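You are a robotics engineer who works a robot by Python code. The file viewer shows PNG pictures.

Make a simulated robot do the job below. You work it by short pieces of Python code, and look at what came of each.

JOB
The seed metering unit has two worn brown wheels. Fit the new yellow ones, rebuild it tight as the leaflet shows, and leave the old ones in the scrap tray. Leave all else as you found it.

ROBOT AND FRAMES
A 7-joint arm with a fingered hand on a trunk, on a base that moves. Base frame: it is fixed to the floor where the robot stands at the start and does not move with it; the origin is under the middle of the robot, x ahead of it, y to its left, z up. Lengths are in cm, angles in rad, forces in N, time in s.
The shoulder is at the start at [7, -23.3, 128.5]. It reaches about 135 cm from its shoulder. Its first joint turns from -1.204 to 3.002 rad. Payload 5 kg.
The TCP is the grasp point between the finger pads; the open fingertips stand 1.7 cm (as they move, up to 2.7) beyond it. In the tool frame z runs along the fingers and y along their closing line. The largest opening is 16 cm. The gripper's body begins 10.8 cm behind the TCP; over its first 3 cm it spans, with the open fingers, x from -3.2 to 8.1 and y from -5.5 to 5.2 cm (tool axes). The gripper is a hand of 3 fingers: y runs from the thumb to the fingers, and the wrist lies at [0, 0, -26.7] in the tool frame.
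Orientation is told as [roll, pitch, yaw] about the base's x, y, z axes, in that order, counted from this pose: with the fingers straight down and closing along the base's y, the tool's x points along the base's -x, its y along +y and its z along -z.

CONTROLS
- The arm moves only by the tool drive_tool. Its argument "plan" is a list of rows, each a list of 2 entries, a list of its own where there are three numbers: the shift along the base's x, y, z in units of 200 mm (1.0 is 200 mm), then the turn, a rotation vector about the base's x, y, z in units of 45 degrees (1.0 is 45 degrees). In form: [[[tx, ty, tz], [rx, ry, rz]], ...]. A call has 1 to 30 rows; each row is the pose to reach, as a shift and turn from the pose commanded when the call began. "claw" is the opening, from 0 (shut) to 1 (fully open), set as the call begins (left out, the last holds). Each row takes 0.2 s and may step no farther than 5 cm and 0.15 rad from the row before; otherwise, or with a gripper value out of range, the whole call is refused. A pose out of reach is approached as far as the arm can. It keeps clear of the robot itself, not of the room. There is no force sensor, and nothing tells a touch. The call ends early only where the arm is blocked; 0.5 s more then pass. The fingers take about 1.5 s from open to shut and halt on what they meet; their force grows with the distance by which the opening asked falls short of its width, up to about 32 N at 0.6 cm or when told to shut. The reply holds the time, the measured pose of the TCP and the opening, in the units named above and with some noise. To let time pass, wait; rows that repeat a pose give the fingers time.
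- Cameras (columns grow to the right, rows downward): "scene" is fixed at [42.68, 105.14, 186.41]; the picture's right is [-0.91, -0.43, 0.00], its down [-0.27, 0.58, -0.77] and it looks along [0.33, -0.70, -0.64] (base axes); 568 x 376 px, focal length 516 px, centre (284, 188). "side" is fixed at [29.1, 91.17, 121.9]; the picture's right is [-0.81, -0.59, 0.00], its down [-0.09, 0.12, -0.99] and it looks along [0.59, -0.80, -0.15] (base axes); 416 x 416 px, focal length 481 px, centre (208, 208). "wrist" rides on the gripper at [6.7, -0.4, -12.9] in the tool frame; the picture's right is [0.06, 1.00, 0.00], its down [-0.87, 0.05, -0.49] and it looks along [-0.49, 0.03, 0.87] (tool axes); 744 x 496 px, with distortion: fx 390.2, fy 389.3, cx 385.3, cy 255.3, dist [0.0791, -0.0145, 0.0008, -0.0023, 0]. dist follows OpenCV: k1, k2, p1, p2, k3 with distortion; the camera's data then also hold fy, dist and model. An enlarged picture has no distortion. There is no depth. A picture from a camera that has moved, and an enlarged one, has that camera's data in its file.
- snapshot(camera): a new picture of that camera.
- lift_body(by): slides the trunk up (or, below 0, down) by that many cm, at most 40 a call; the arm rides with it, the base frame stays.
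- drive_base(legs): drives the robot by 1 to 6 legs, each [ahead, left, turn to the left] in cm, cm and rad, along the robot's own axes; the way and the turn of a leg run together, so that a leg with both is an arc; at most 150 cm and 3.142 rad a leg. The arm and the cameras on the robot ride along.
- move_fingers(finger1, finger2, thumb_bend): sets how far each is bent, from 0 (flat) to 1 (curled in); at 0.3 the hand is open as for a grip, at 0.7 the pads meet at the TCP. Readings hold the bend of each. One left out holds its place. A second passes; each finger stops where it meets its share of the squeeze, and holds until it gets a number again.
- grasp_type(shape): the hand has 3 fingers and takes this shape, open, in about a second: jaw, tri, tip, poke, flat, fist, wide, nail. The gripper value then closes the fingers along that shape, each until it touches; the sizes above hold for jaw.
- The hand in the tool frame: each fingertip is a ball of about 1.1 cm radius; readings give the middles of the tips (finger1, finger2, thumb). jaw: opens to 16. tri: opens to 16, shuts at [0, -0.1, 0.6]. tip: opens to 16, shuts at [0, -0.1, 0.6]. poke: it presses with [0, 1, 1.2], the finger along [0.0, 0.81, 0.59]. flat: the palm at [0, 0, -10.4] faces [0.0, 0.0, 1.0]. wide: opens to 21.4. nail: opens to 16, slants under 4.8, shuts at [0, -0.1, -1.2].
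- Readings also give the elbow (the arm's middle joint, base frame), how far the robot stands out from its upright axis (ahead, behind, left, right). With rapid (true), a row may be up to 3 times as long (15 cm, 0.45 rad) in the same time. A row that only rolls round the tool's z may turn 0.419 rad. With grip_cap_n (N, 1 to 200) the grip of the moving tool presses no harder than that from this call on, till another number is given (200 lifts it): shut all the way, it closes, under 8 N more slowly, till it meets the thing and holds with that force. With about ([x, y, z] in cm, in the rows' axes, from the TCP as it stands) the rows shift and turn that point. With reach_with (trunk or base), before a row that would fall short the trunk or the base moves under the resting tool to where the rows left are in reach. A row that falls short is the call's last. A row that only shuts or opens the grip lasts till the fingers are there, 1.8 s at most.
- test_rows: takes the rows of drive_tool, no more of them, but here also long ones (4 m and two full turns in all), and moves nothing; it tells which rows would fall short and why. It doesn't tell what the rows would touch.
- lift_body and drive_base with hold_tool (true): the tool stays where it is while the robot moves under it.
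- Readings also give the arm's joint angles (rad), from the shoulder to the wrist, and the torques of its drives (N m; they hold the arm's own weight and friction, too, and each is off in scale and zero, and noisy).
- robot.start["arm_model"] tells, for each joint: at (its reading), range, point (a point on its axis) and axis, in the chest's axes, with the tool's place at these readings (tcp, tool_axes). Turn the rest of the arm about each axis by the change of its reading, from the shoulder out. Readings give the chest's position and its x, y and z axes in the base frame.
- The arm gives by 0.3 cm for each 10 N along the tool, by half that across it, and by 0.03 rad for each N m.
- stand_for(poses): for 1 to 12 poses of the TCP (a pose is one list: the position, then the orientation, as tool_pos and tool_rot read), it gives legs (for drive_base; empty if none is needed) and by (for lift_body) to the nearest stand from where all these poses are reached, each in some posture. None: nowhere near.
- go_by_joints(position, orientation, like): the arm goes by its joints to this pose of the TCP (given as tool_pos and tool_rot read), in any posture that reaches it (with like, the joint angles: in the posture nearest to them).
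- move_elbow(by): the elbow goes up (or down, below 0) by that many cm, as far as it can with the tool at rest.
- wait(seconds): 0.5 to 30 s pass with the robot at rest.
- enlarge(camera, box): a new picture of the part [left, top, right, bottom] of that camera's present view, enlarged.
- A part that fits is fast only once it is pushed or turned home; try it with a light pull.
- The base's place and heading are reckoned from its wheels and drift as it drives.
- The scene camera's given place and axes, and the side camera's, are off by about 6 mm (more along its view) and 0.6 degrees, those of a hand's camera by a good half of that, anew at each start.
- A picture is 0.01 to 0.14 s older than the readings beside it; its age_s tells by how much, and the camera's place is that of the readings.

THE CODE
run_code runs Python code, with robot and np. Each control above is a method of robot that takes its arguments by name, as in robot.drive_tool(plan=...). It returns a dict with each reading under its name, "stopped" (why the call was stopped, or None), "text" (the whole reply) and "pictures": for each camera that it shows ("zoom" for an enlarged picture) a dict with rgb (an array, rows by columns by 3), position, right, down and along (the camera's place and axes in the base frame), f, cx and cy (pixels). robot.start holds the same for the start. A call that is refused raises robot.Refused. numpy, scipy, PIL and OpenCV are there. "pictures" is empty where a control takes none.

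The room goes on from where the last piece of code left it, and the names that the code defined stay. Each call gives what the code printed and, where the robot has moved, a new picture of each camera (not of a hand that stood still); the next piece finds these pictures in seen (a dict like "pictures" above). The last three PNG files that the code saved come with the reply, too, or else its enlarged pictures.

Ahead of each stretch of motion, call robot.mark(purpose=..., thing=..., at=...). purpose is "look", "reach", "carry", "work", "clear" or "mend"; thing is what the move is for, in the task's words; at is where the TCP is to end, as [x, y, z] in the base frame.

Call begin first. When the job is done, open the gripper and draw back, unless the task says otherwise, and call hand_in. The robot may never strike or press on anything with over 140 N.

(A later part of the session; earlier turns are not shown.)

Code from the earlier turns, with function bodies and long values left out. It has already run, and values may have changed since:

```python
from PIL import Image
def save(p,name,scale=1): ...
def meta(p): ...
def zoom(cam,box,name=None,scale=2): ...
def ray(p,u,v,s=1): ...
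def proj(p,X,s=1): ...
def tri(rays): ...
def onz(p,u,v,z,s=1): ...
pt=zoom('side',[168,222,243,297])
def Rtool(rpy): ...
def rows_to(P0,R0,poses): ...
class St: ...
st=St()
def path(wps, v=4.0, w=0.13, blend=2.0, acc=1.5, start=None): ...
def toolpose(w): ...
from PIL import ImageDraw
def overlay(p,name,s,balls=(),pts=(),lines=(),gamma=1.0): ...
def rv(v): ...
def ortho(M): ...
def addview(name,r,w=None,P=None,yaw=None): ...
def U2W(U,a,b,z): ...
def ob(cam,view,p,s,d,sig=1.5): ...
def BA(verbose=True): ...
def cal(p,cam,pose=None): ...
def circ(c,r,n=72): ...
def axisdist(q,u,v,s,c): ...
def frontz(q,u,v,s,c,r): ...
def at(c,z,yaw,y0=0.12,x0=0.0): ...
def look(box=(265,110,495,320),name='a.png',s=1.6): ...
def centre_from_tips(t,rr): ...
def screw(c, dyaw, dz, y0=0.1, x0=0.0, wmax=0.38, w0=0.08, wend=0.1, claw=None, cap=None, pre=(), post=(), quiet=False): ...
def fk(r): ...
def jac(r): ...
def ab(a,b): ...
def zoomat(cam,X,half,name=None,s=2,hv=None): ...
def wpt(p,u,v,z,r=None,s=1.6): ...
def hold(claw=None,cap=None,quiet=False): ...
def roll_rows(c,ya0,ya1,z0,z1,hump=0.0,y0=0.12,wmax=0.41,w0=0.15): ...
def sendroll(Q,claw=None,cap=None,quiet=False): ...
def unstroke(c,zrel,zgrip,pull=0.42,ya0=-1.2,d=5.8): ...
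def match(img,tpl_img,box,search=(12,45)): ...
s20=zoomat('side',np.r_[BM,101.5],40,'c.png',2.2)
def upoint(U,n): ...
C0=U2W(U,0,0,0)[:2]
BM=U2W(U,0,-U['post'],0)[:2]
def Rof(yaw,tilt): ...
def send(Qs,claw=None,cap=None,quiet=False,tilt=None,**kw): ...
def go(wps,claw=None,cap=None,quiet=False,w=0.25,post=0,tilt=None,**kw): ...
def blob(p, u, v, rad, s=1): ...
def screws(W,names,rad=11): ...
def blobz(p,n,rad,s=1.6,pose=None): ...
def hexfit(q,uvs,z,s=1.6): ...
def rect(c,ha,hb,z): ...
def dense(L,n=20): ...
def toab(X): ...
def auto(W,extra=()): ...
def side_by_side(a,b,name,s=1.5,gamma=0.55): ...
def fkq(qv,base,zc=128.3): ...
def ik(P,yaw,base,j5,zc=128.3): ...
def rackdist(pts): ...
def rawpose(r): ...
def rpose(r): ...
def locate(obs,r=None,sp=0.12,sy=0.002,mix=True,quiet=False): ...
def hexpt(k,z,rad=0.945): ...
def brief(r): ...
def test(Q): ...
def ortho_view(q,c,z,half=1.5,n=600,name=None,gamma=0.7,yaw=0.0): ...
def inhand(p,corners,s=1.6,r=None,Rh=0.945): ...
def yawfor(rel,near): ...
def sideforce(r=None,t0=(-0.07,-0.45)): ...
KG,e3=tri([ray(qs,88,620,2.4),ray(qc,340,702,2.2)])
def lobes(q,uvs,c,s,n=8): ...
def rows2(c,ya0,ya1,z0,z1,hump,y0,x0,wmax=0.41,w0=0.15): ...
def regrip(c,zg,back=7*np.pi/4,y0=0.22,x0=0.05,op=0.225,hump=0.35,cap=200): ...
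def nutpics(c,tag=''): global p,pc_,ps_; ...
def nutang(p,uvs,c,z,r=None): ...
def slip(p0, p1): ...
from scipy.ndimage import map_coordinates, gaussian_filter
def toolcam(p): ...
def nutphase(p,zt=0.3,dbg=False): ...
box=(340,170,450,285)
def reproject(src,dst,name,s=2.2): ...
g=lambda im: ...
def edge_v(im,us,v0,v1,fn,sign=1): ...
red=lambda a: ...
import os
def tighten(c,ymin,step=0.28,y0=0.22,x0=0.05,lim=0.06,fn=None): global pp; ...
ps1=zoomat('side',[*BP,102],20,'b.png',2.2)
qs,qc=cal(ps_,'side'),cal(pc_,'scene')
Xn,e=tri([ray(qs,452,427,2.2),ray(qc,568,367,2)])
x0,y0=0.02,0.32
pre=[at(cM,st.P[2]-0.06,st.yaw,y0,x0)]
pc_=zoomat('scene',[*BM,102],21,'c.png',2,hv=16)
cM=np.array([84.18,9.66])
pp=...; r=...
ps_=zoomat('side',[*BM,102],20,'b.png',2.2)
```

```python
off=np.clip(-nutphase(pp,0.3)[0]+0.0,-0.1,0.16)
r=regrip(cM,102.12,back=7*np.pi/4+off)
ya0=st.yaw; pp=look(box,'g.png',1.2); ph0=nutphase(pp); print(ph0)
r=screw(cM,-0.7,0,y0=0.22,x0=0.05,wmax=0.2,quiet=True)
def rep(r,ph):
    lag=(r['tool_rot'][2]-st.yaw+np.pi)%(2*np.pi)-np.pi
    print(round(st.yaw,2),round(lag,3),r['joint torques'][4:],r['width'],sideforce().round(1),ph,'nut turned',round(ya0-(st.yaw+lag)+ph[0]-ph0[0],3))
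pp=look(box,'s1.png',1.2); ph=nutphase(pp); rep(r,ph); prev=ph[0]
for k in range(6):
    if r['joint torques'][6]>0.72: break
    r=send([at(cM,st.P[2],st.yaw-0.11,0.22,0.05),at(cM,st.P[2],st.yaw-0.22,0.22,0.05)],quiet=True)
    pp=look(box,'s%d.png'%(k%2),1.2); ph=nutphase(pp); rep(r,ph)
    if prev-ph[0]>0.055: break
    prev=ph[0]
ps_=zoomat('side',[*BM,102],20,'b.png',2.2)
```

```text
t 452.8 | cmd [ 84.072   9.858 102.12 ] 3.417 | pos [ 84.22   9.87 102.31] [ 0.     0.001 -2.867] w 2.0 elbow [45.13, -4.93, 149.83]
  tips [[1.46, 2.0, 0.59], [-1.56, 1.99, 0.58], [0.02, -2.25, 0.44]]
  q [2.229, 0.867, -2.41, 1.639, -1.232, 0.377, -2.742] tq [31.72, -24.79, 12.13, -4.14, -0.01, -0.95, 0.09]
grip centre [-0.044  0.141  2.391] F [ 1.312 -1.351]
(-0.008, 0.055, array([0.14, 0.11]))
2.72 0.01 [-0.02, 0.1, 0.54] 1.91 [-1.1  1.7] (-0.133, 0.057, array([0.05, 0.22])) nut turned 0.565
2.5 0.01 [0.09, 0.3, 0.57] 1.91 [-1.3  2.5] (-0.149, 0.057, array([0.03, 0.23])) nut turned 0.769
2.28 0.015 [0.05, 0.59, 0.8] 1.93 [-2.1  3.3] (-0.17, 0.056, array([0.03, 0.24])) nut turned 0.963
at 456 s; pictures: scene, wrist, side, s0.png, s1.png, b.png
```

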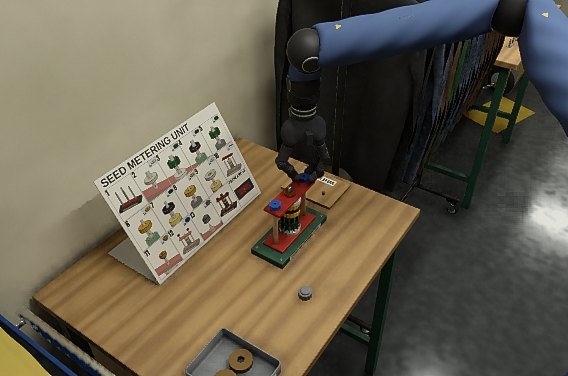

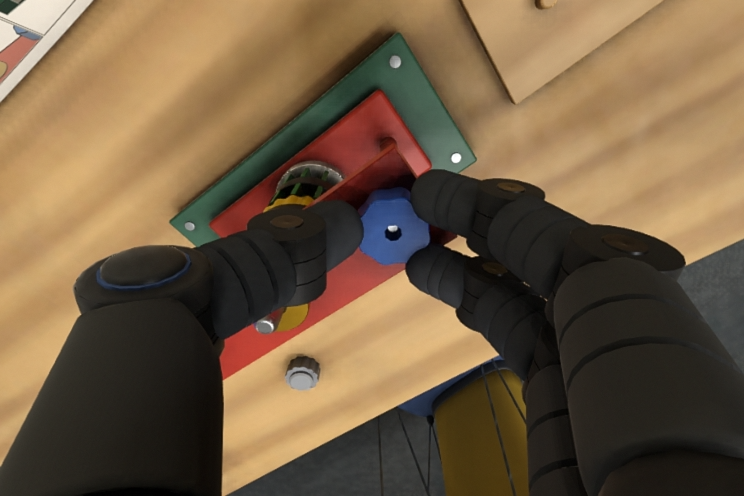

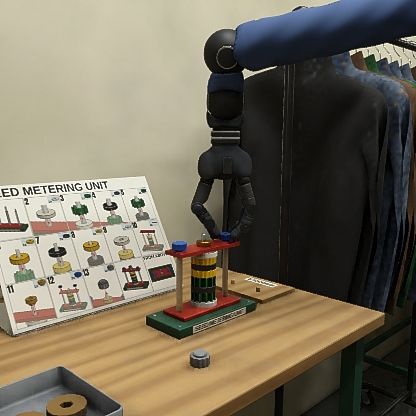

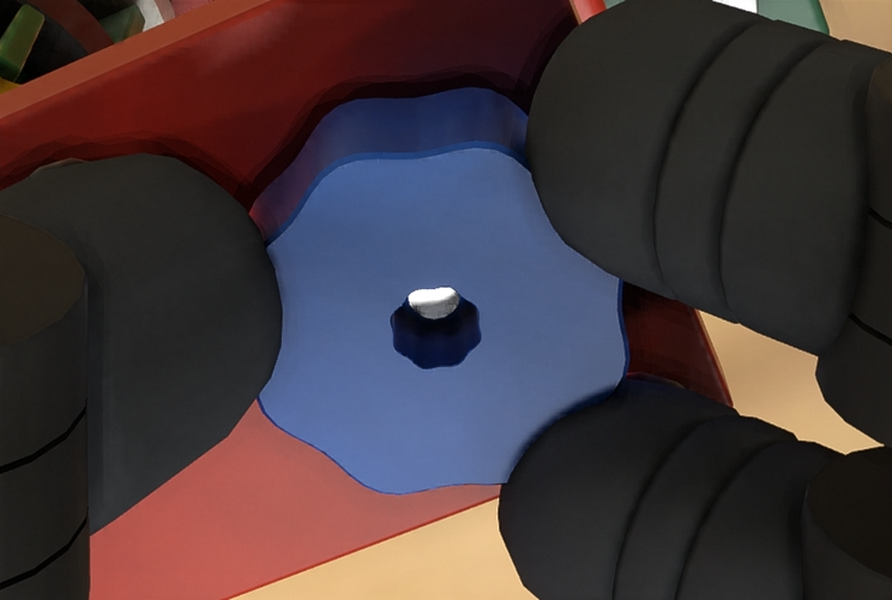

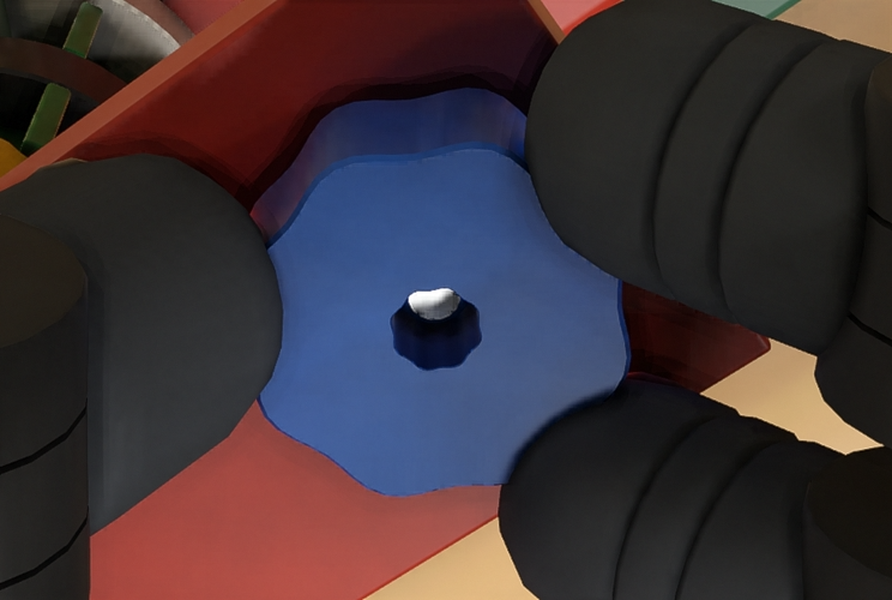

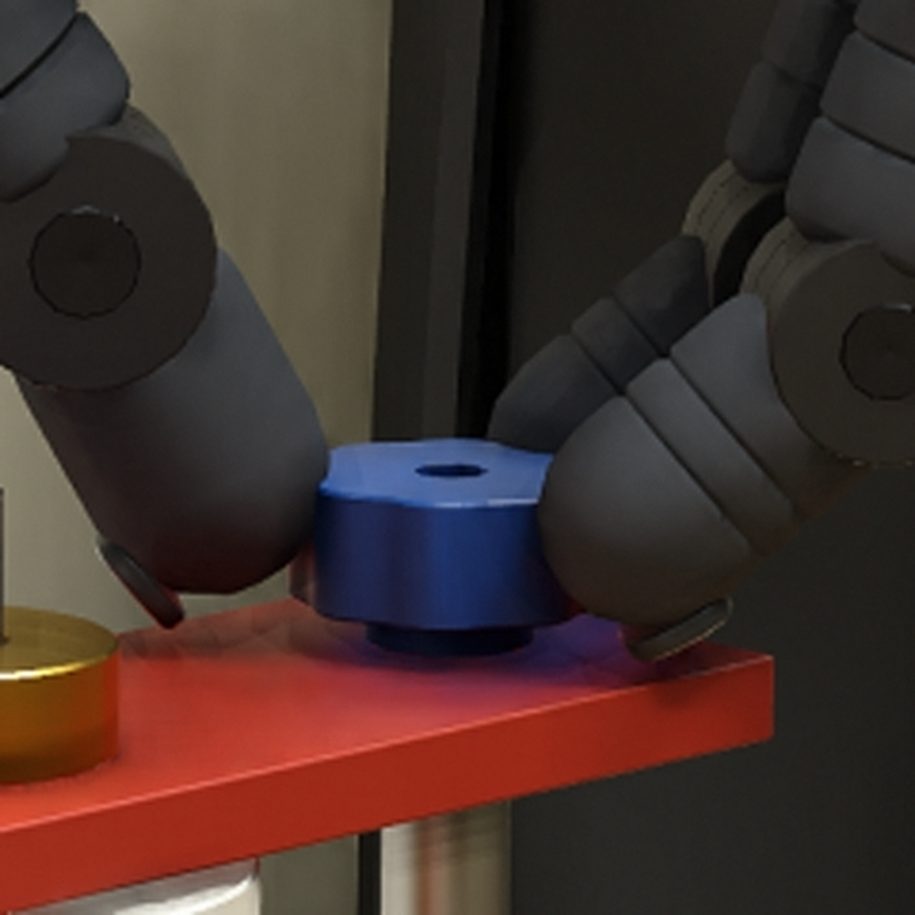

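```python
r=send([at(cM,st.P[2],st.yaw-0.09,0.22,0.05),at(cM,st.P[2],st.yaw-0.18,0.22,0.05)],quiet=True)
pp=look(box,'s0.png',1.2); rep(r,nutphase(pp))
pk=zoomat('side',[85.44,15.96,102.3],20,'b.png',2.2)
A=reproject(pt,pk,'a.png')
pl=zoom('side',[60,262,130,318],'c.png',2.4)
```

```text
2.1 0.017 [-0.02, 0.53, 0.62] 1.93 [-2.1  3. ] (-0.193, 0.056, array([0.03, 0.24])) nut turned 1.118
at 457 s; pictures: scene, wrist, side, b.png, a.png, c.png
```

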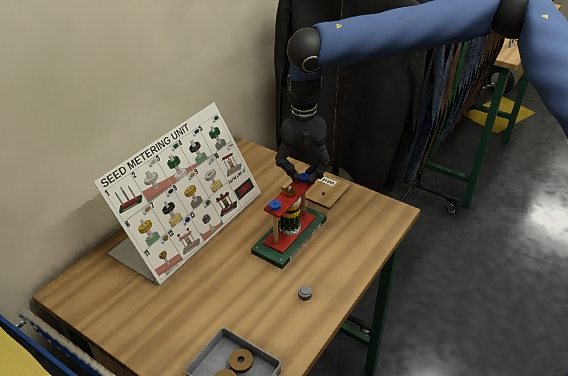

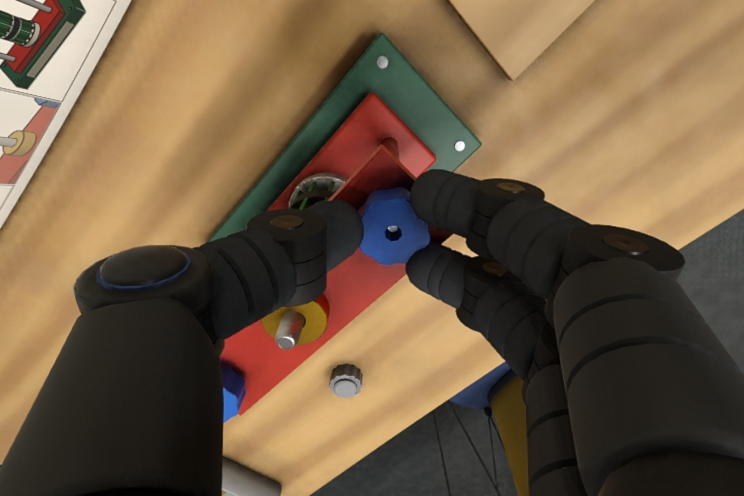

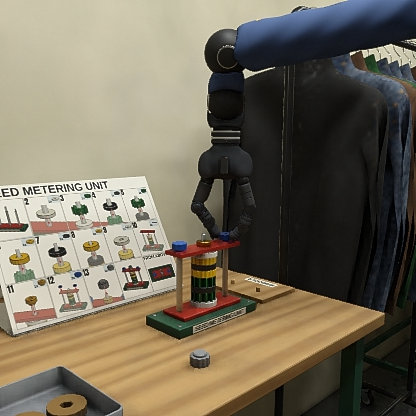

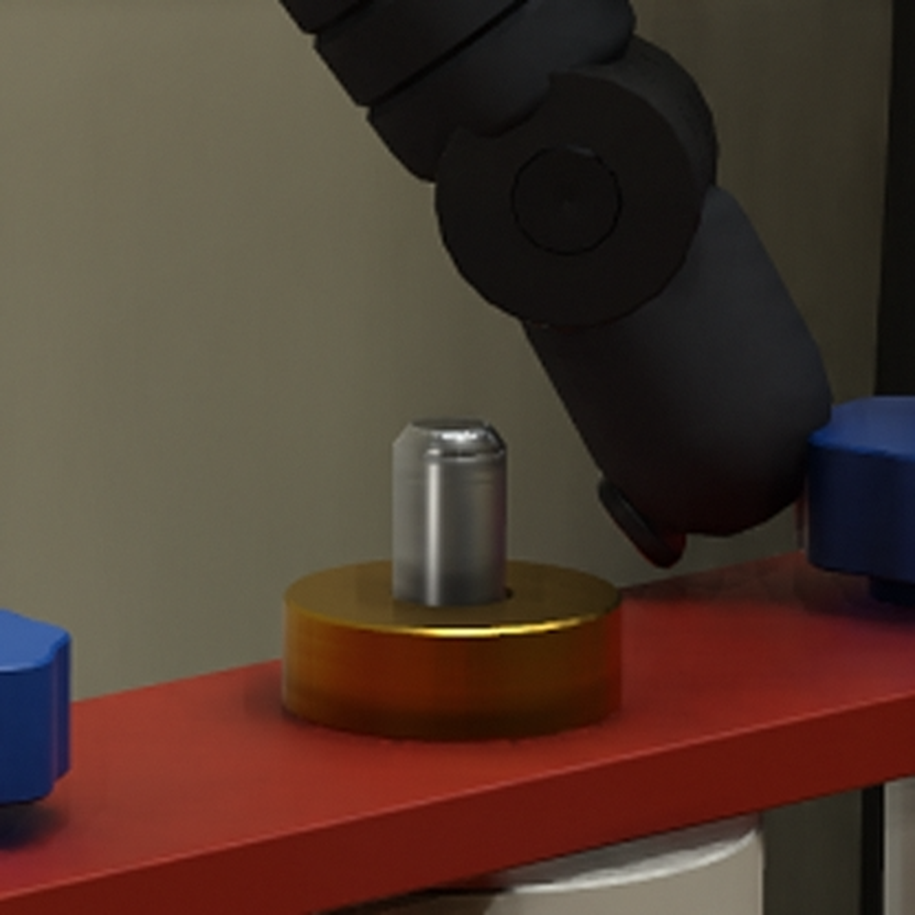

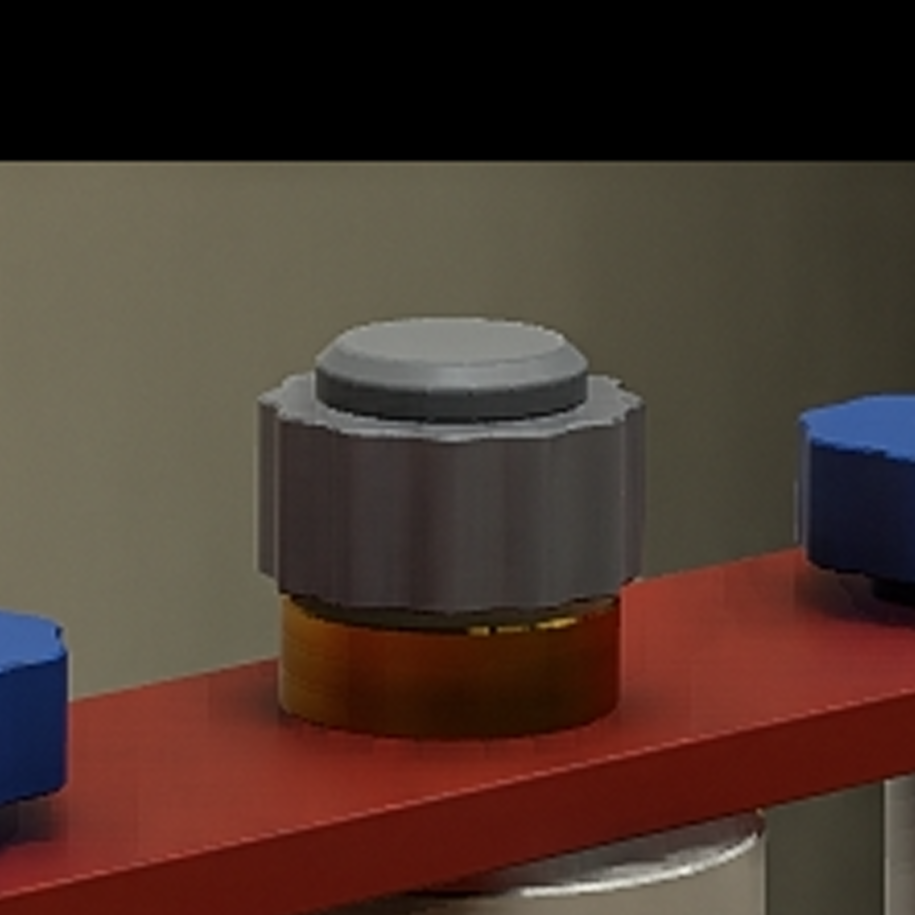

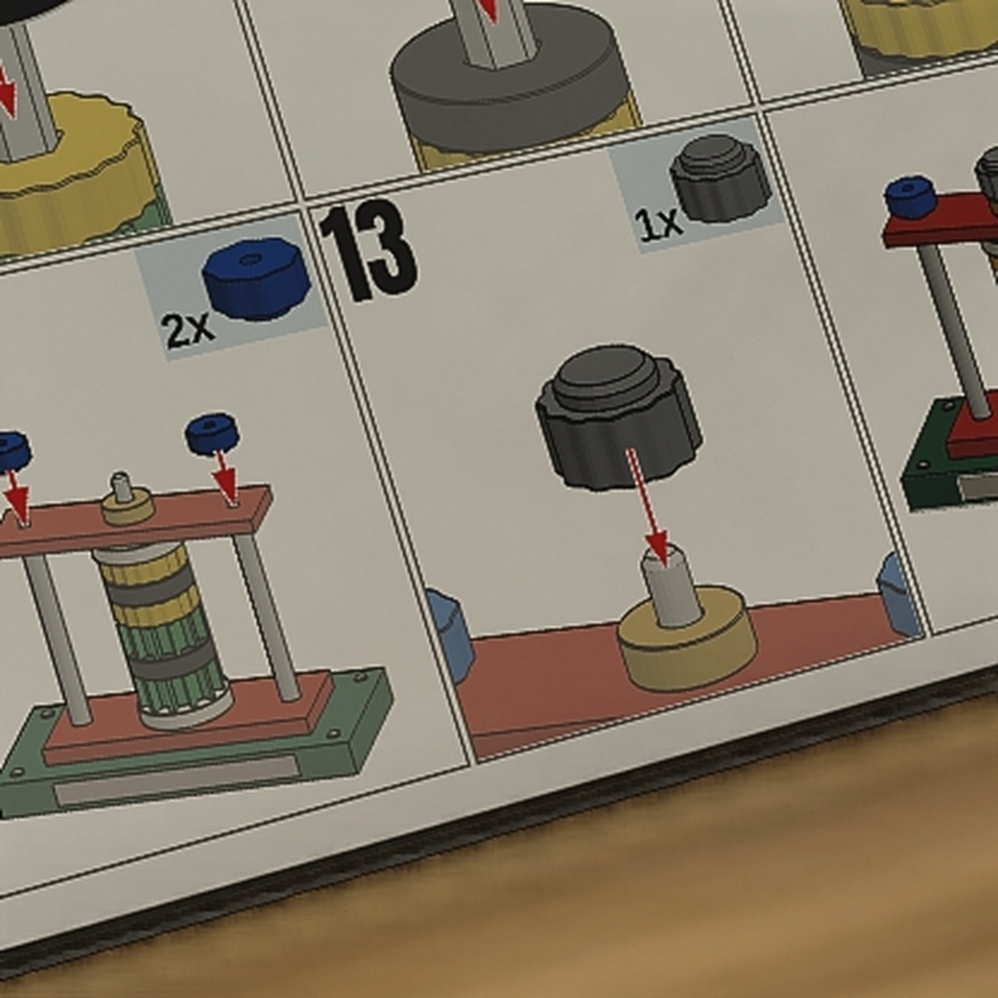

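```python
import re
L=[(k,v) for k,v in list(globals().items()) if isinstance(v,dict) and 'rgb' in v and 'position' in v and abs(v['position'][0]-29.1)<0.5 and re.match(r's\d+$',k)]
print([(k,round(v['f']),v['cx'],v['cy']) for k,v in L])
tiles=[]
for k,v in L:
    for nm,dst in (('P',ps1),('M',ps_)):
        im=reproject(v,dst,'x.png')[380:720,250:680]
        if (im.sum(2)==0).mean()<0.2 and ((im[...,2].astype(int)-im[...,0])>30).mean()>0.03:
            t=Image.fromarray(g(im)).resize((258,204),Image.LANCZOS); ImageDraw.Draw(t).text((4,4),k+nm,fill=(255,255,0)); tiles.append(np.array(t))
os.remove('x.png'); print(len(tiles))
while len(tiles)%6: tiles.append(tiles[0]*0)
Image.fromarray(np.vstack([np.hstack(tiles[i:i+6]) for i in range(0,len(tiles),6)])).save('a.png')
```

```text
[('s2', 2222, 221.9, 60.1), ('s3', 2499, 223.6, 15.6), ('s4', 2499, 223.6, 15.6), ('s5', 2499, 223.6, 15.6), ('s6', 2499, 223.6, 15.6), ('s7', 2499, 260.0, -551.2), ('s9', 2499, 358.8, 15.6), ('s10', 2499, 358.8, 15.6), ('s11', 2499, 358.8, 15.6), ('s12', 2499, 358.8, 15.6), ('s13', 2499, 358.8, 15.6), ('s14', 2499, 358.8, 15.6), ('s15', 2499, 358.8, 15.6), ('s16', 2499, 358.8, 15.6), ('s17', 2499, 358.8, 15.6), ('s18', 2499, 26.0, -468.0), ('s20', 2499, 114.4, 67.6), ('s21', 2499, 114.4, 67.6), ('s23', 2499, 228.8, 31.2), ('s24', 2499, 228.8, 31.2), ('s25', 2499, 228.8, 31.2), ('s26', 2499, 228.8, 31.2), ('s28', 2499, 228.8, 31.2), ('s29', 2499, 228.8, 31.2), ('s32', 2499, 228.8, 20.8), ('s34', 2499, 228.8, 20.8), ('s35', 1818, 11.3, -253.4), ('s37', 2499, 228.8, -20.8), ('s38', 2499, 228.8, -20.8), ('s39', 2222, -32.4, -328.2), ('s42', 2499, 228.8, -20.8), ('s46', 2499, 234.0, -67.6), ('s47', 2499, 228.8, -41.6), ('s49', 2856, 59.4, -178.3), ('s52', 2499, 228.8, -41.6), ('s55', 3571, -252.6,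 -356.6), ('s57', 3571, -252.6, -326.9), ('s58', 3333, 235.7, 41.6), ('s59', 3333, 235.7, -62.4), ('s60', 3333, 235.7, -124.8), ('s61', 3333, 242.7, -194.1)]
21
at 457 s; pictures: a.png
```

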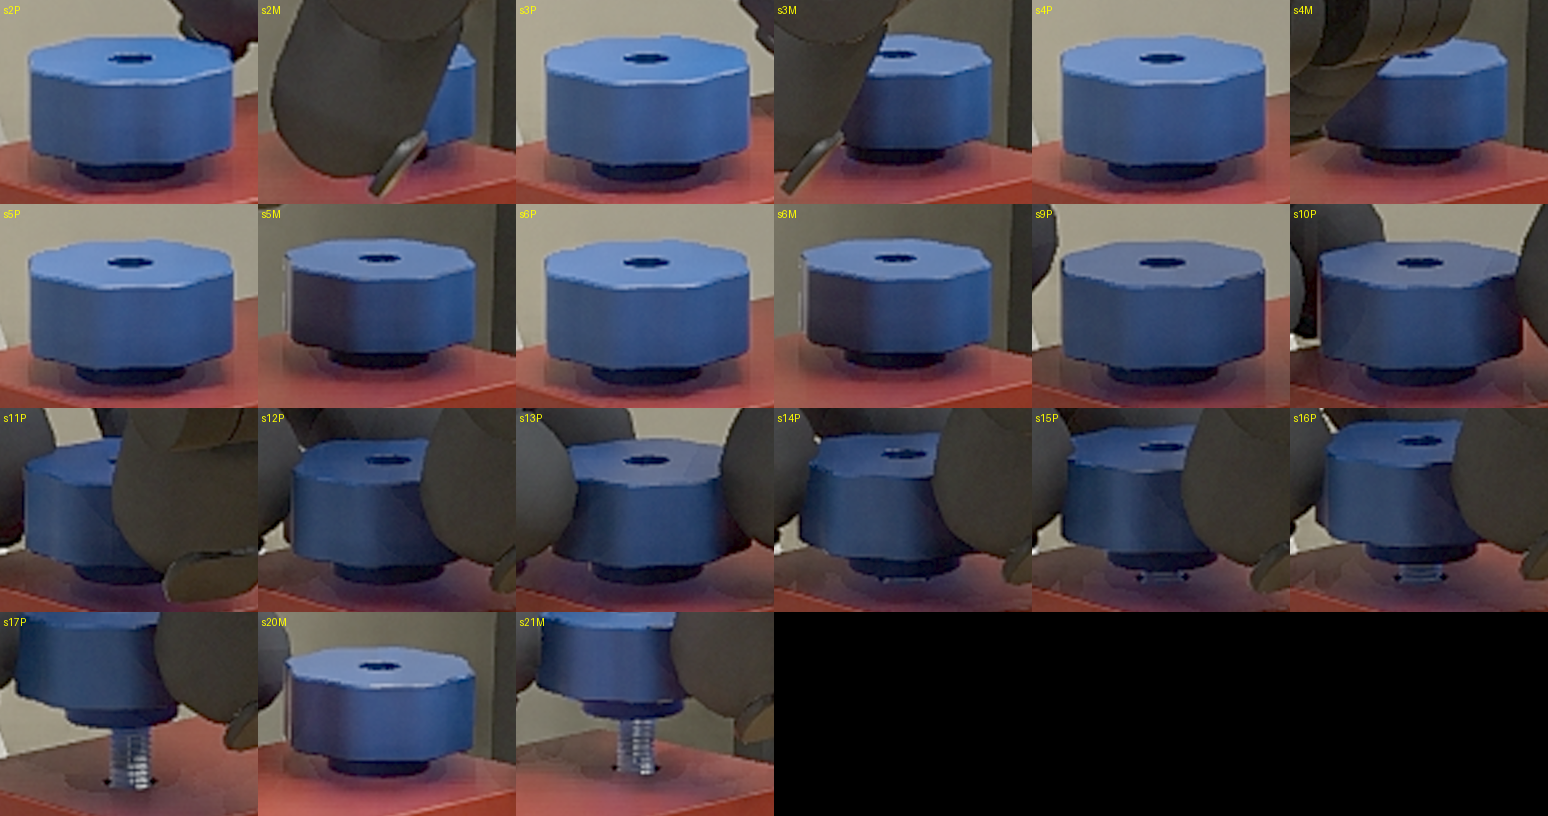

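```python
def holev(im,u0=467,v0=478,up=50):
    a=im.astype(float)[...,2]; sub=gaussian_filter(a[v0-up:v0+18,u0-22:u0+12],1.0); prof=sub.mean(1); k=int(np.argmin(prof)); 
    lo,hi=max(0,k-14),k+15; w=np.clip(np.minimum(prof[lo],prof[min(hi,len(prof)-1)])-prof[lo:hi],0,None); return v0-up+lo+(w*np.arange(len(w))).sum()/w.sum()
base=None
for k,turn in [('s3',0),('s5',0),('s9',0),('s10',0),('s12',5.81),('s13',5.81),('s14',11.61),('s15',17.41),('s16',23.21)]:
    im=reproject(globals()[k],ps1,'x.png'); v=holev(im); base=base or v
    h=(base-v)/117.7; print(k,round(v,1),'rise',round(h,3),'turn-rise/pitch',round(turn-h/0.1*2*np.pi,2))
print('now',holev(reproject(ps1,ps1,'x.png'))); os.remove('x.png')
```

```text
s3 477.6 rise 0.0 turn-rise/pitch 0.0
s5 477.6 rise 0.0 turn-rise/pitch -0.02
s9 477.6 rise -0.0 turn-rise/pitch 0.02
s10 477.8 rise -0.002 turn-rise/pitch 0.11
code164:3: RuntimeWarning: invalid value encountered in scalar divide
  lo,hi=max(0,k-14),k+15; w=np.clip(np.minimum(prof[lo],prof[min(hi,len(prof)-1)])-prof[lo:hi],0,None); return v0-up+lo+(w*np.arange(len(w))).sum()/w.sum()
s12 nan rise nan turn-rise/pitch nan
s13 467.0 rise 0.09 turn-rise/pitch 0.16
s14 457.5 rise 0.171 turn-rise/pitch 0.89
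s15 491.2 rise -0.115 turn-rise/pitch 24.67
s16 435.8 rise 0.355 turn-rise/pitch 0.89
now 479.52607194257615
at 457 s; pictures: none, as the robot has not moved
```

```python
robot.mark(purpose='clear',thing='second blue nut',at=[84.6,9.8,105.5])
hold(claw=0.29,quiet=True)
robot.mark(purpose='reach',thing='grey knob',at=[73.95,32.55,86.85])
x,y,_,ya=at(KG,0,2.05,0.2,0.03); x-=0.15; y-=0.0
wps=[(st.P[0],st.P[1],106.2,st.yaw),(x,y,106.2,ya),(x,y,89.8,ya)]
r=go(wps,v=[2.5,4.2,3.5],blend=[1.4,8,0],w=0.14)
p=look(name='a.png')
ps_=zoomat('side',KG+[0,0,0.5],28,'b.png',2.0)
pc1=zoomat('scene',[85.44,15.96,100.5],30,'c.png',2.2,hv=24)
```

```text
t 461.5 | cmd [73.802 32.577 89.8  ] 2.05 | pos [74.   32.61 89.93] [-0.002  0.001  2.049] w 4.68 elbow [53.54, -0.12, 143.43]
  tips [[1.55, 3.45, 0.57], [-1.52, 3.43, 0.57], [0.02, -3.47, 0.46]]
  q [1.972, 0.761, -2.194, 2.005, -1.15, 0.117, -0.86] tq [31.56, -12.17, 11.39, -0.79, -0.06, -0.52, 0.16]
at 461 s; pictures: scene, wrist, side, a.png, b.png, c.png
```

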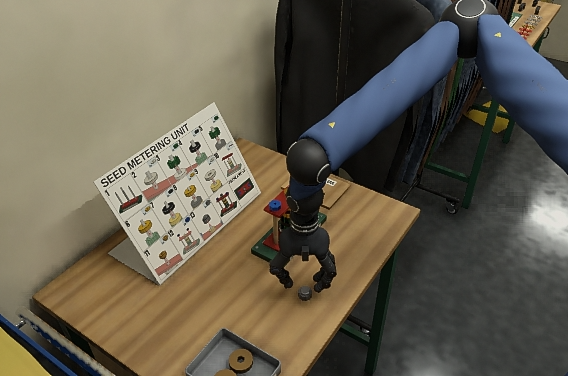

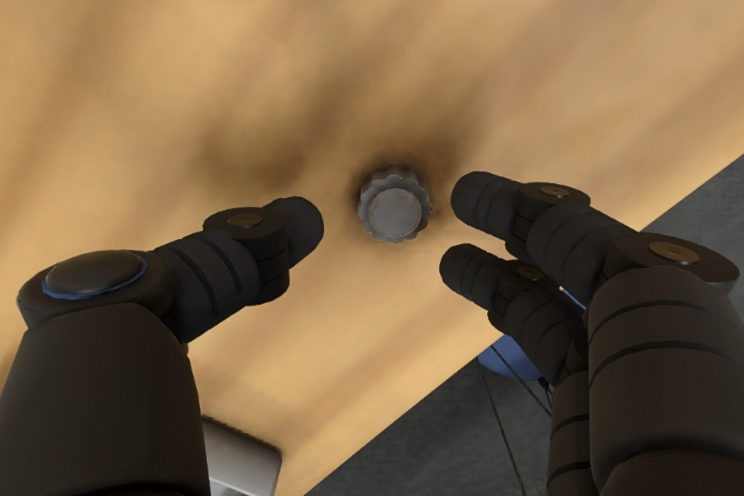

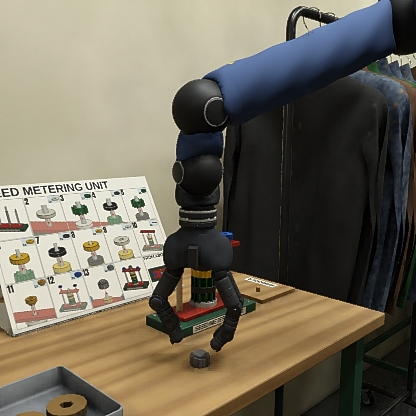

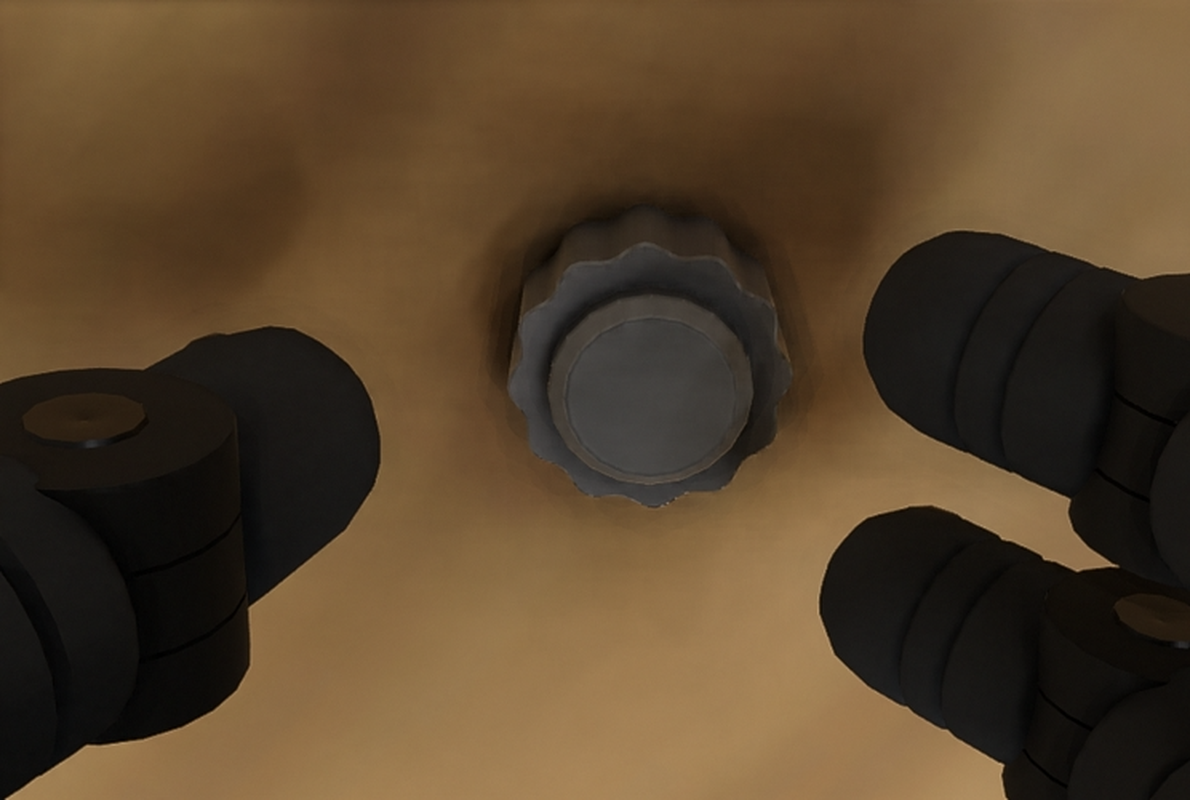

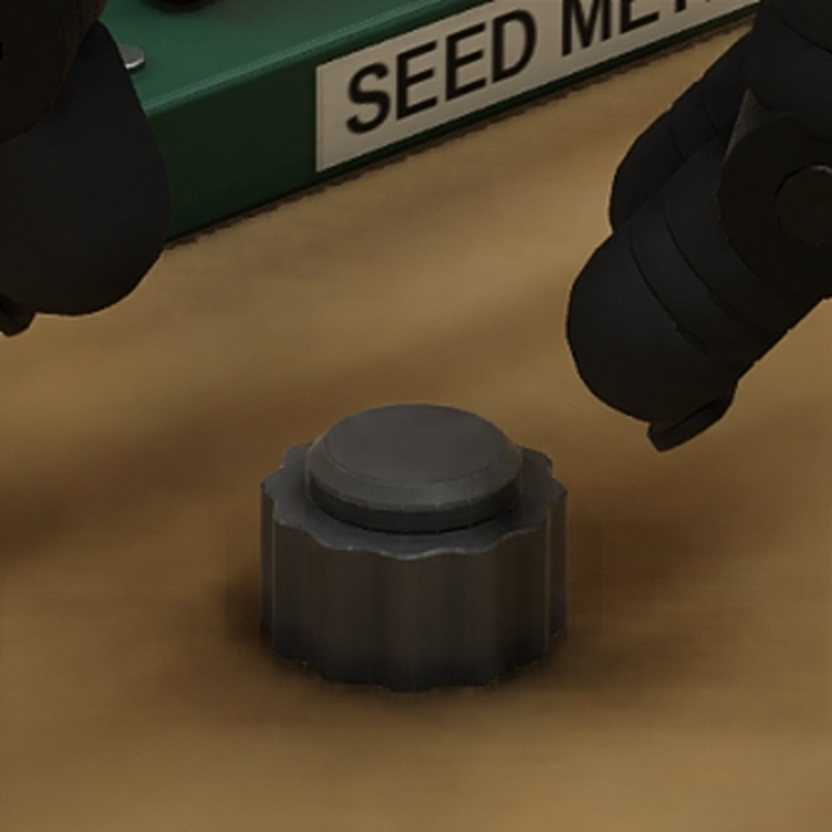

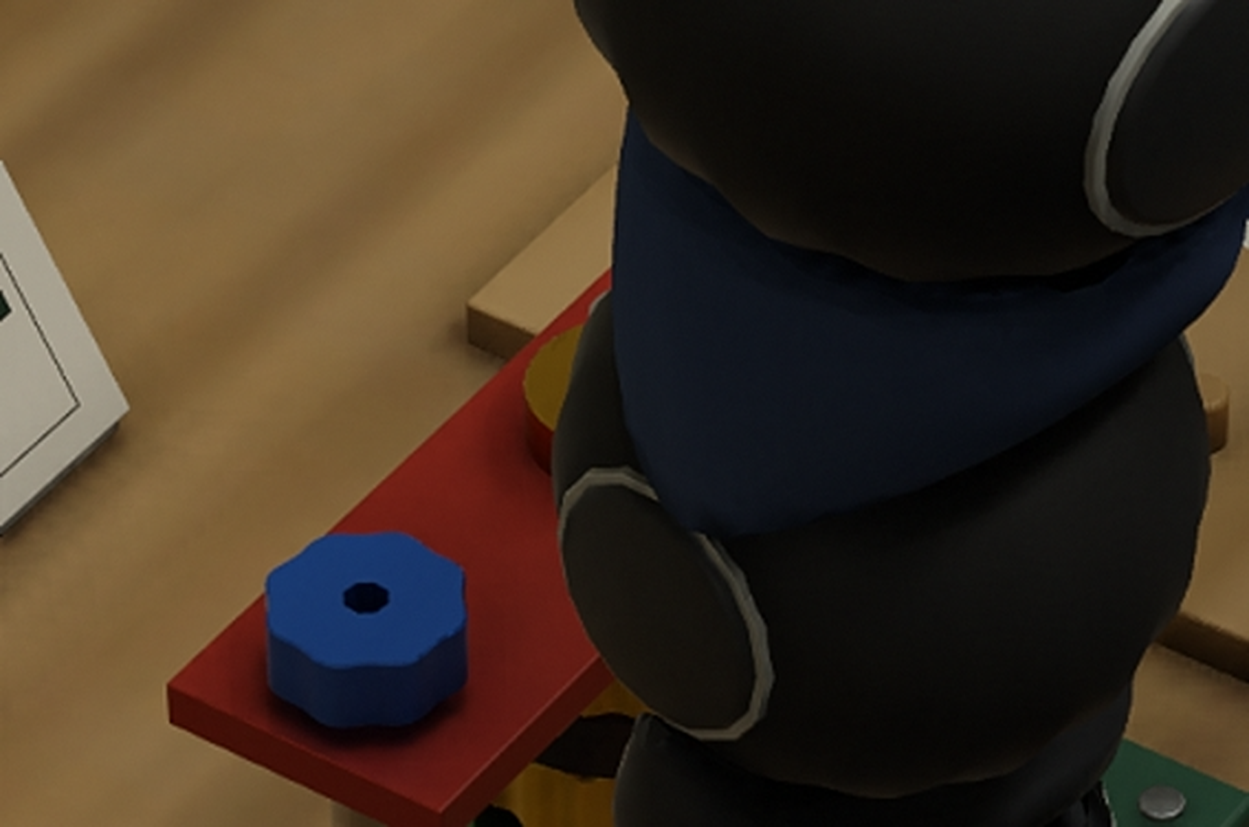

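```python
P,R=locate([(p,1.6,KG,651,397,2)],sp=0.2)
q=cal(p,'wrist',(P,R))
lb=[(647,242),(716,258),(770,307),(791,378),(776,442),(724,489),(653,506),(584,494),(531,450),(509,385),(520,319),(571,263)]
l,rad=lobes(q,lb,np.r_[KG[:2],86.6],1.6,12); print(l,rad)
off=(l+np.pi/12-np.pi/2-st.yaw+np.pi/12)%(np.pi/6)-np.pi/12; print(off,R.T@(KG-P))
ya=st.yaw+off
tgt=np.array(at(KG,86.87,ya,0.22,0.03))[:3]; d=tgt-P; print(d)
assert np.abs(d[:2]).max()<0.5
x,y=st.P[:2]+0.8*d[:2]-[0.04,0.06]; z=st.P[2]+d[2]
r=go([(x,y,88.5,ya),(x,y,z,ya)],v=[0.9,0.8],blend=[0.4,0],w=0.12,post=1)
p=look(name='a.png')
ps_=zoomat('side',KG,28,'b.png',2)
```

```text
located [74.231 32.414 89.812] drot [-0. -0.  0.] sd [0.037 0.048 0.116 0.002] res [-0.1 -0.2]
0.06242208361507378 [1.7  1.68 1.65 1.66 1.71 1.68 1.64 1.67 1.67 1.66 1.7  1.72]
-0.15498220179088001 [-0.246  0.378  2.799]
[-0.243  0.143 -2.942]
t 463.1 | cmd [73.567 32.632 86.858] 1.895 | pos [73.91 32.69 86.88] [0.003 0.001 1.897] w 4.68 elbow [54.27, -0.25, 141.06]
  tips [[1.55, 3.45, 0.57], [-1.52, 3.43, 0.57], [0.02, -3.47, 0.46]]
  q [1.916, 0.759, -2.185, 1.995, -1.14, 0.073, -0.714] tq [32.71, -10.05, 11.81, 0.28, -0.09, -0.43, 0.3]
at 463 s; pictures: scene, wrist, side, a.png, b.png
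```

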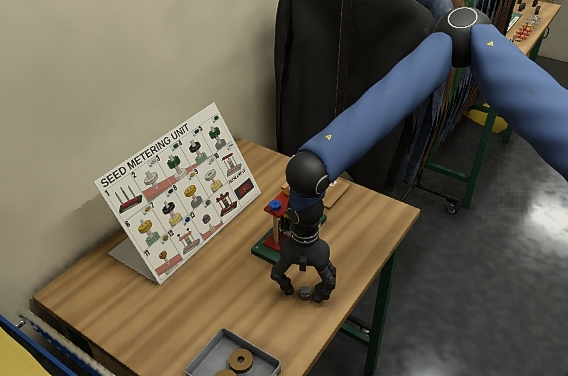

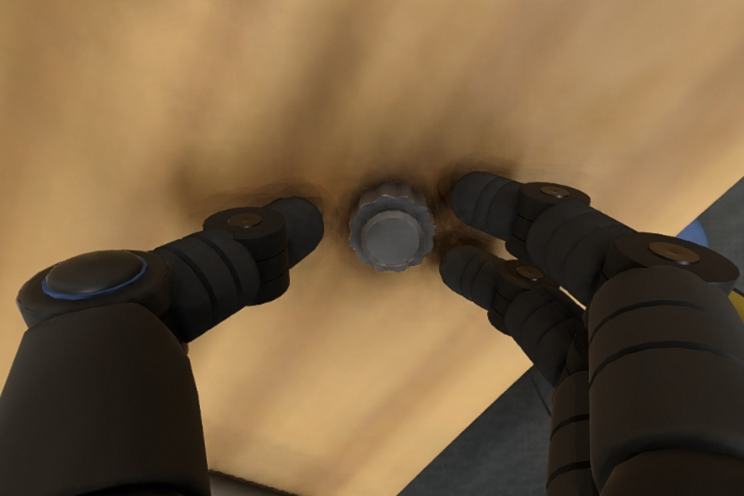

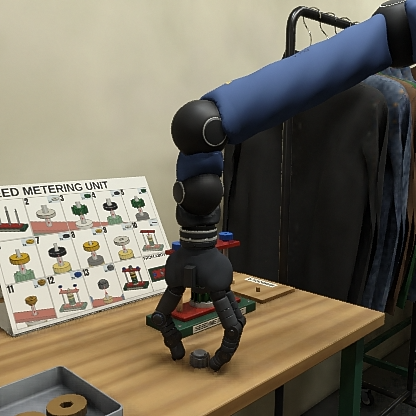

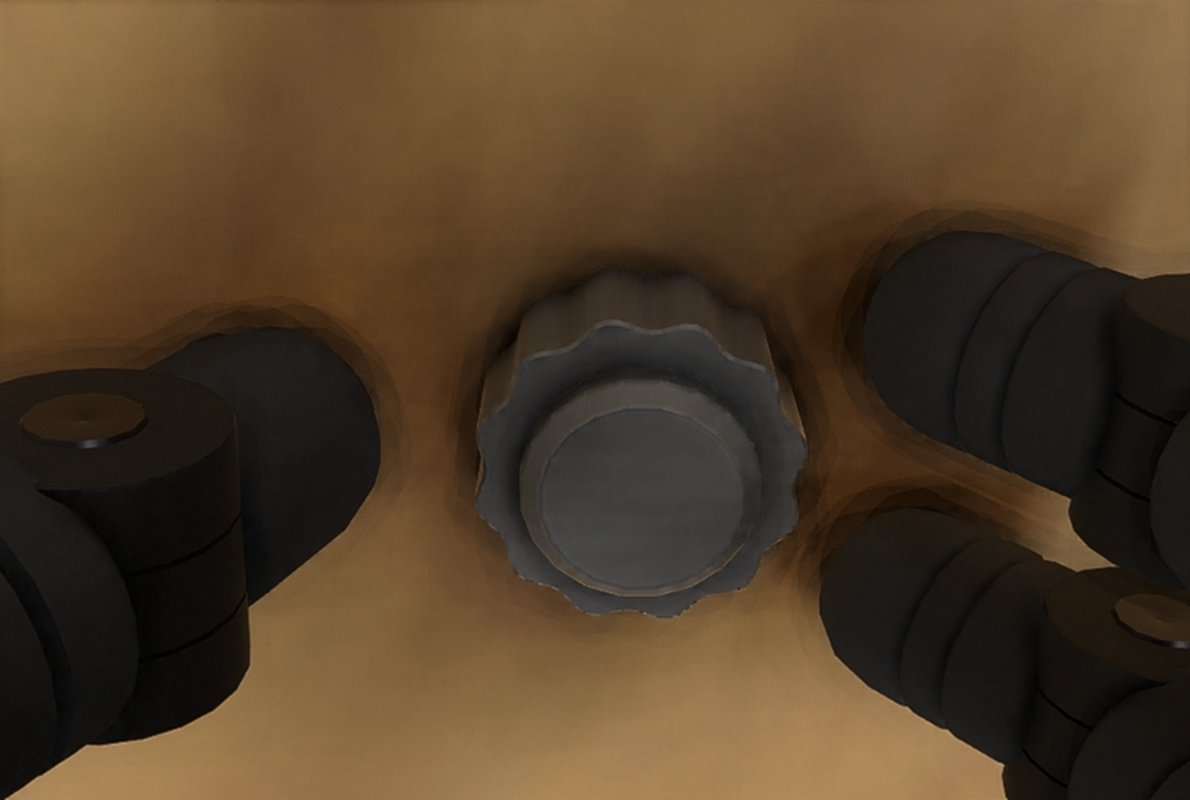

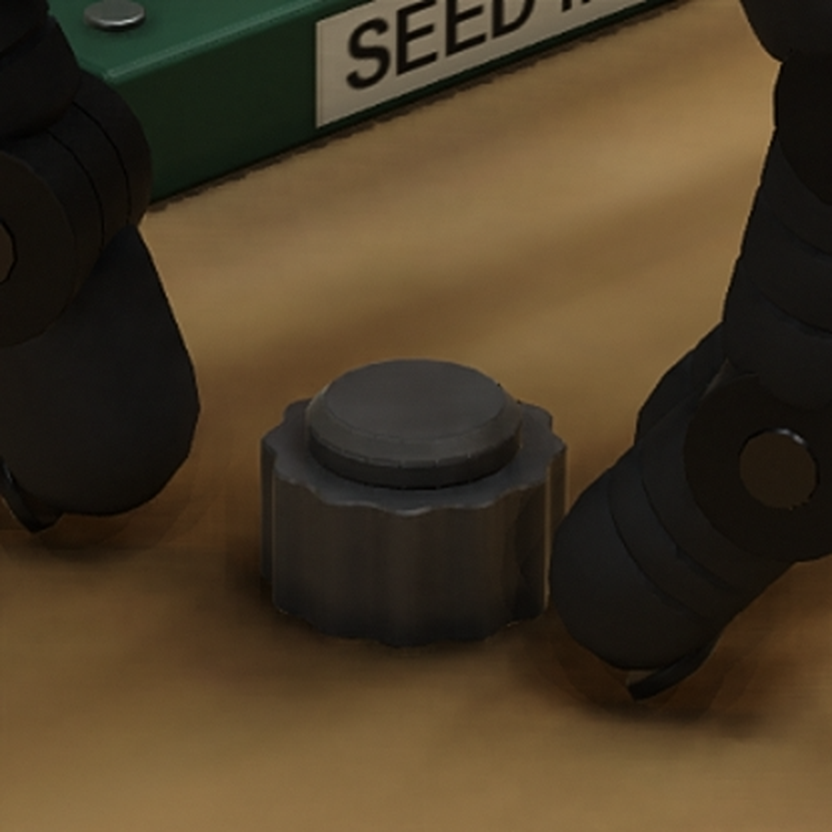

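```python
r=hold(claw=0.0,cap=20); print(centre_from_tips(r['fingertips'],2.7), sideforce())
robot.mark(purpose='carry',thing='grey knob',at=[85.6,16.1,103.2])
p=look(name='a.png')
ps_=zoomat('side',KG,28,'b.png',2)
```

```text
t 464.8 | cmd [73.567 32.632 86.858] 1.895 | pos [73.91 32.71 86.89] [0.003 0.001 1.899] w 2.64 elbow [54.27, -0.25, 141.06]
  tips [[1.43, 2.23, 0.58], [-1.5, 2.24, 0.59], [0.02, -2.38, 0.31]]
  q [1.916, 0.761, -2.185, 1.997, -1.14, 0.073, -0.714] tq [32.43, -10.98, 10.97, 0.22, -0.15, -0.46, 0.14]
[-0.042  0.16   2.54 ] [-0.048 -0.22 ]
at 465 s; pictures: scene, wrist, side, a.png, b.png
```

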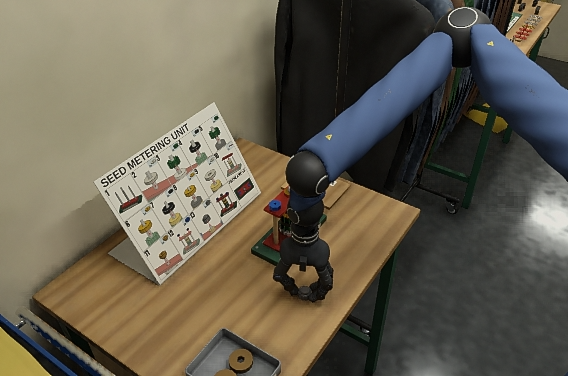

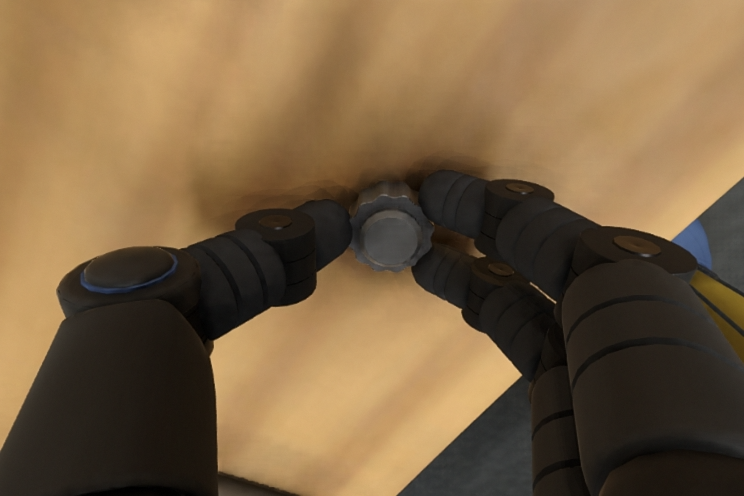

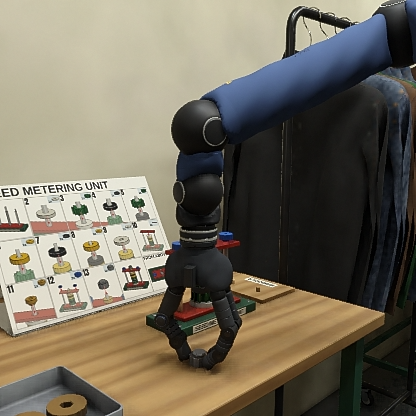

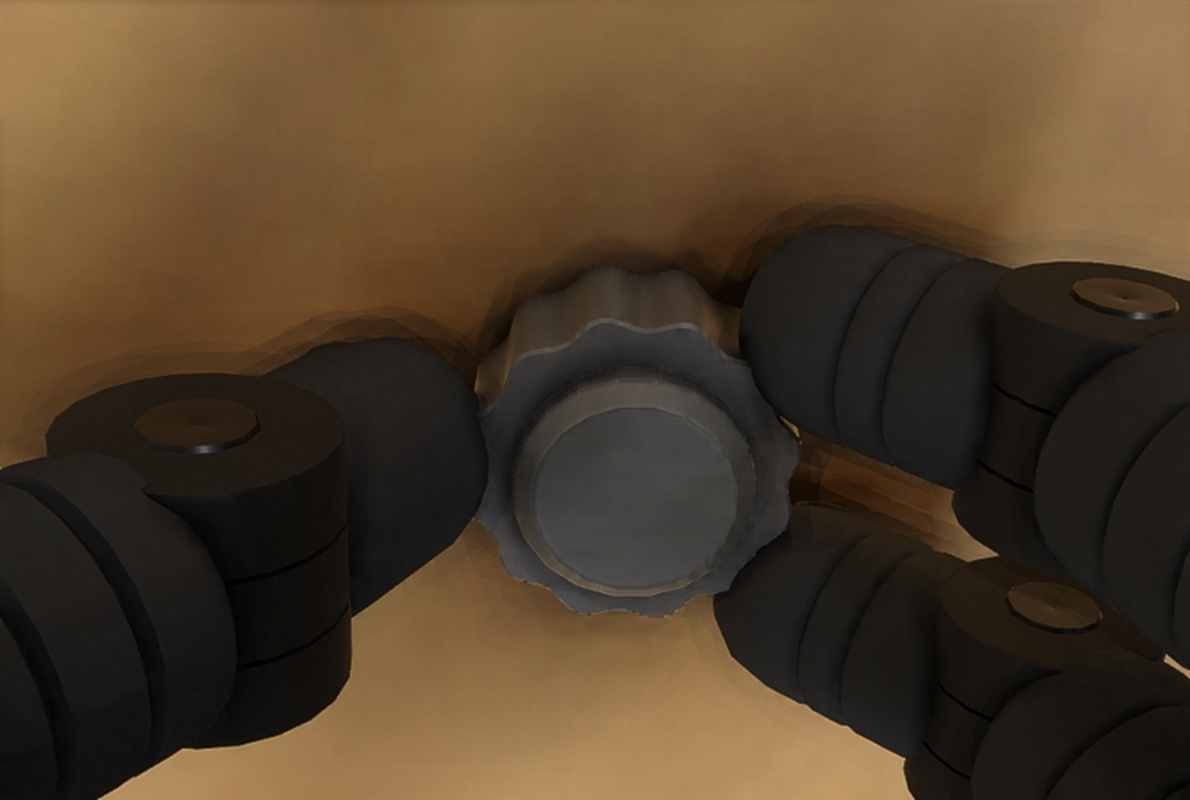

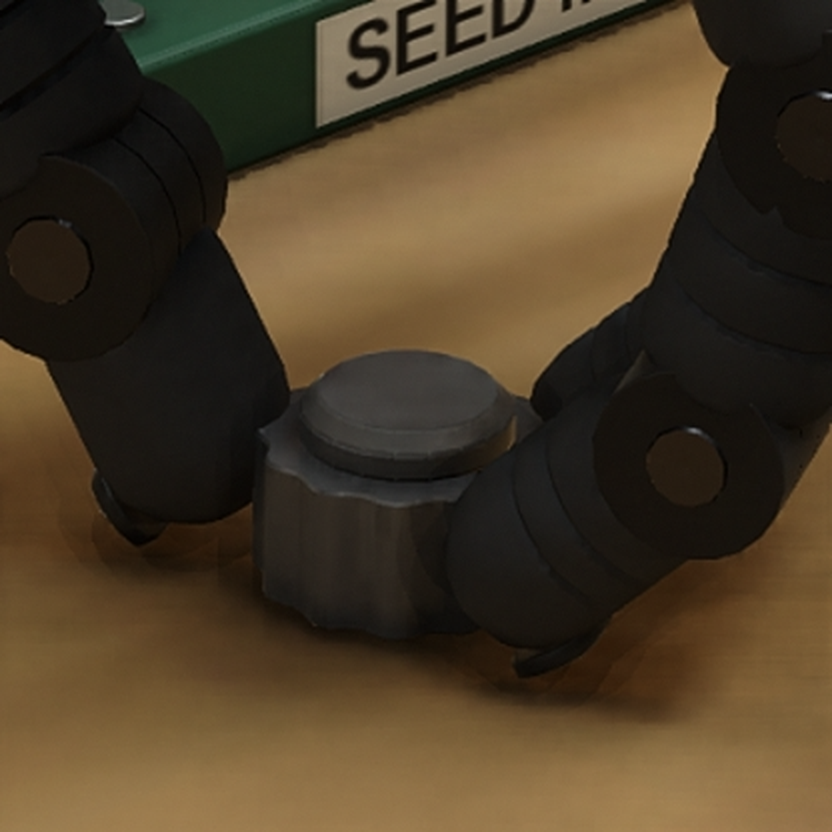

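```python
X,tK=wpt(p,636,498,87.08); print(tK)
ya=2.0
x,y,_,_=at(C0,0,ya,y0=tK[1],x0=tK[0]); x-=0.17; y+=0.08
wps=[(st.P[0],st.P[1],89.5,st.yaw),(st.P[0]+0.3,st.P[1]-0.3,107.3,ya),(x,y,107.3,ya),(x,y,105.0,ya)]
r=go(wps,v=[2,4,4,1.2],blend=[1.0,6,1.2,0],w=0.14)
p=look(name='a.png')
ps_=zoomat('side',[*C0,103.3],20,'b.png',2.2)
pc_=zoomat('scene',[*C0,103.3],21,'c.png',2,hv=16)
```

```text
[-0.037  0.145 -0.19 ]
t 467.9 | cmd [ 85.417  16.066 105.   ] 2.0 | pos [ 85.62  16.1  105.2 ] [0.003 0.003 2.002] w 2.49 elbow [47.83, -3.05, 149.06]
  tips [[1.43, 2.23, 0.58], [-1.5, 2.24, 0.59], [0.03, -2.35, 0.4]]
  q [2.161, 0.824, -2.236, 1.632, -1.342, 0.367, -1.274] tq [33.31, -20.51, 12.16, -3.51, -0.16, -0.46, 0.06]
at 468 s; pictures: scene, wrist, side, a.png, b.png, c.png
```

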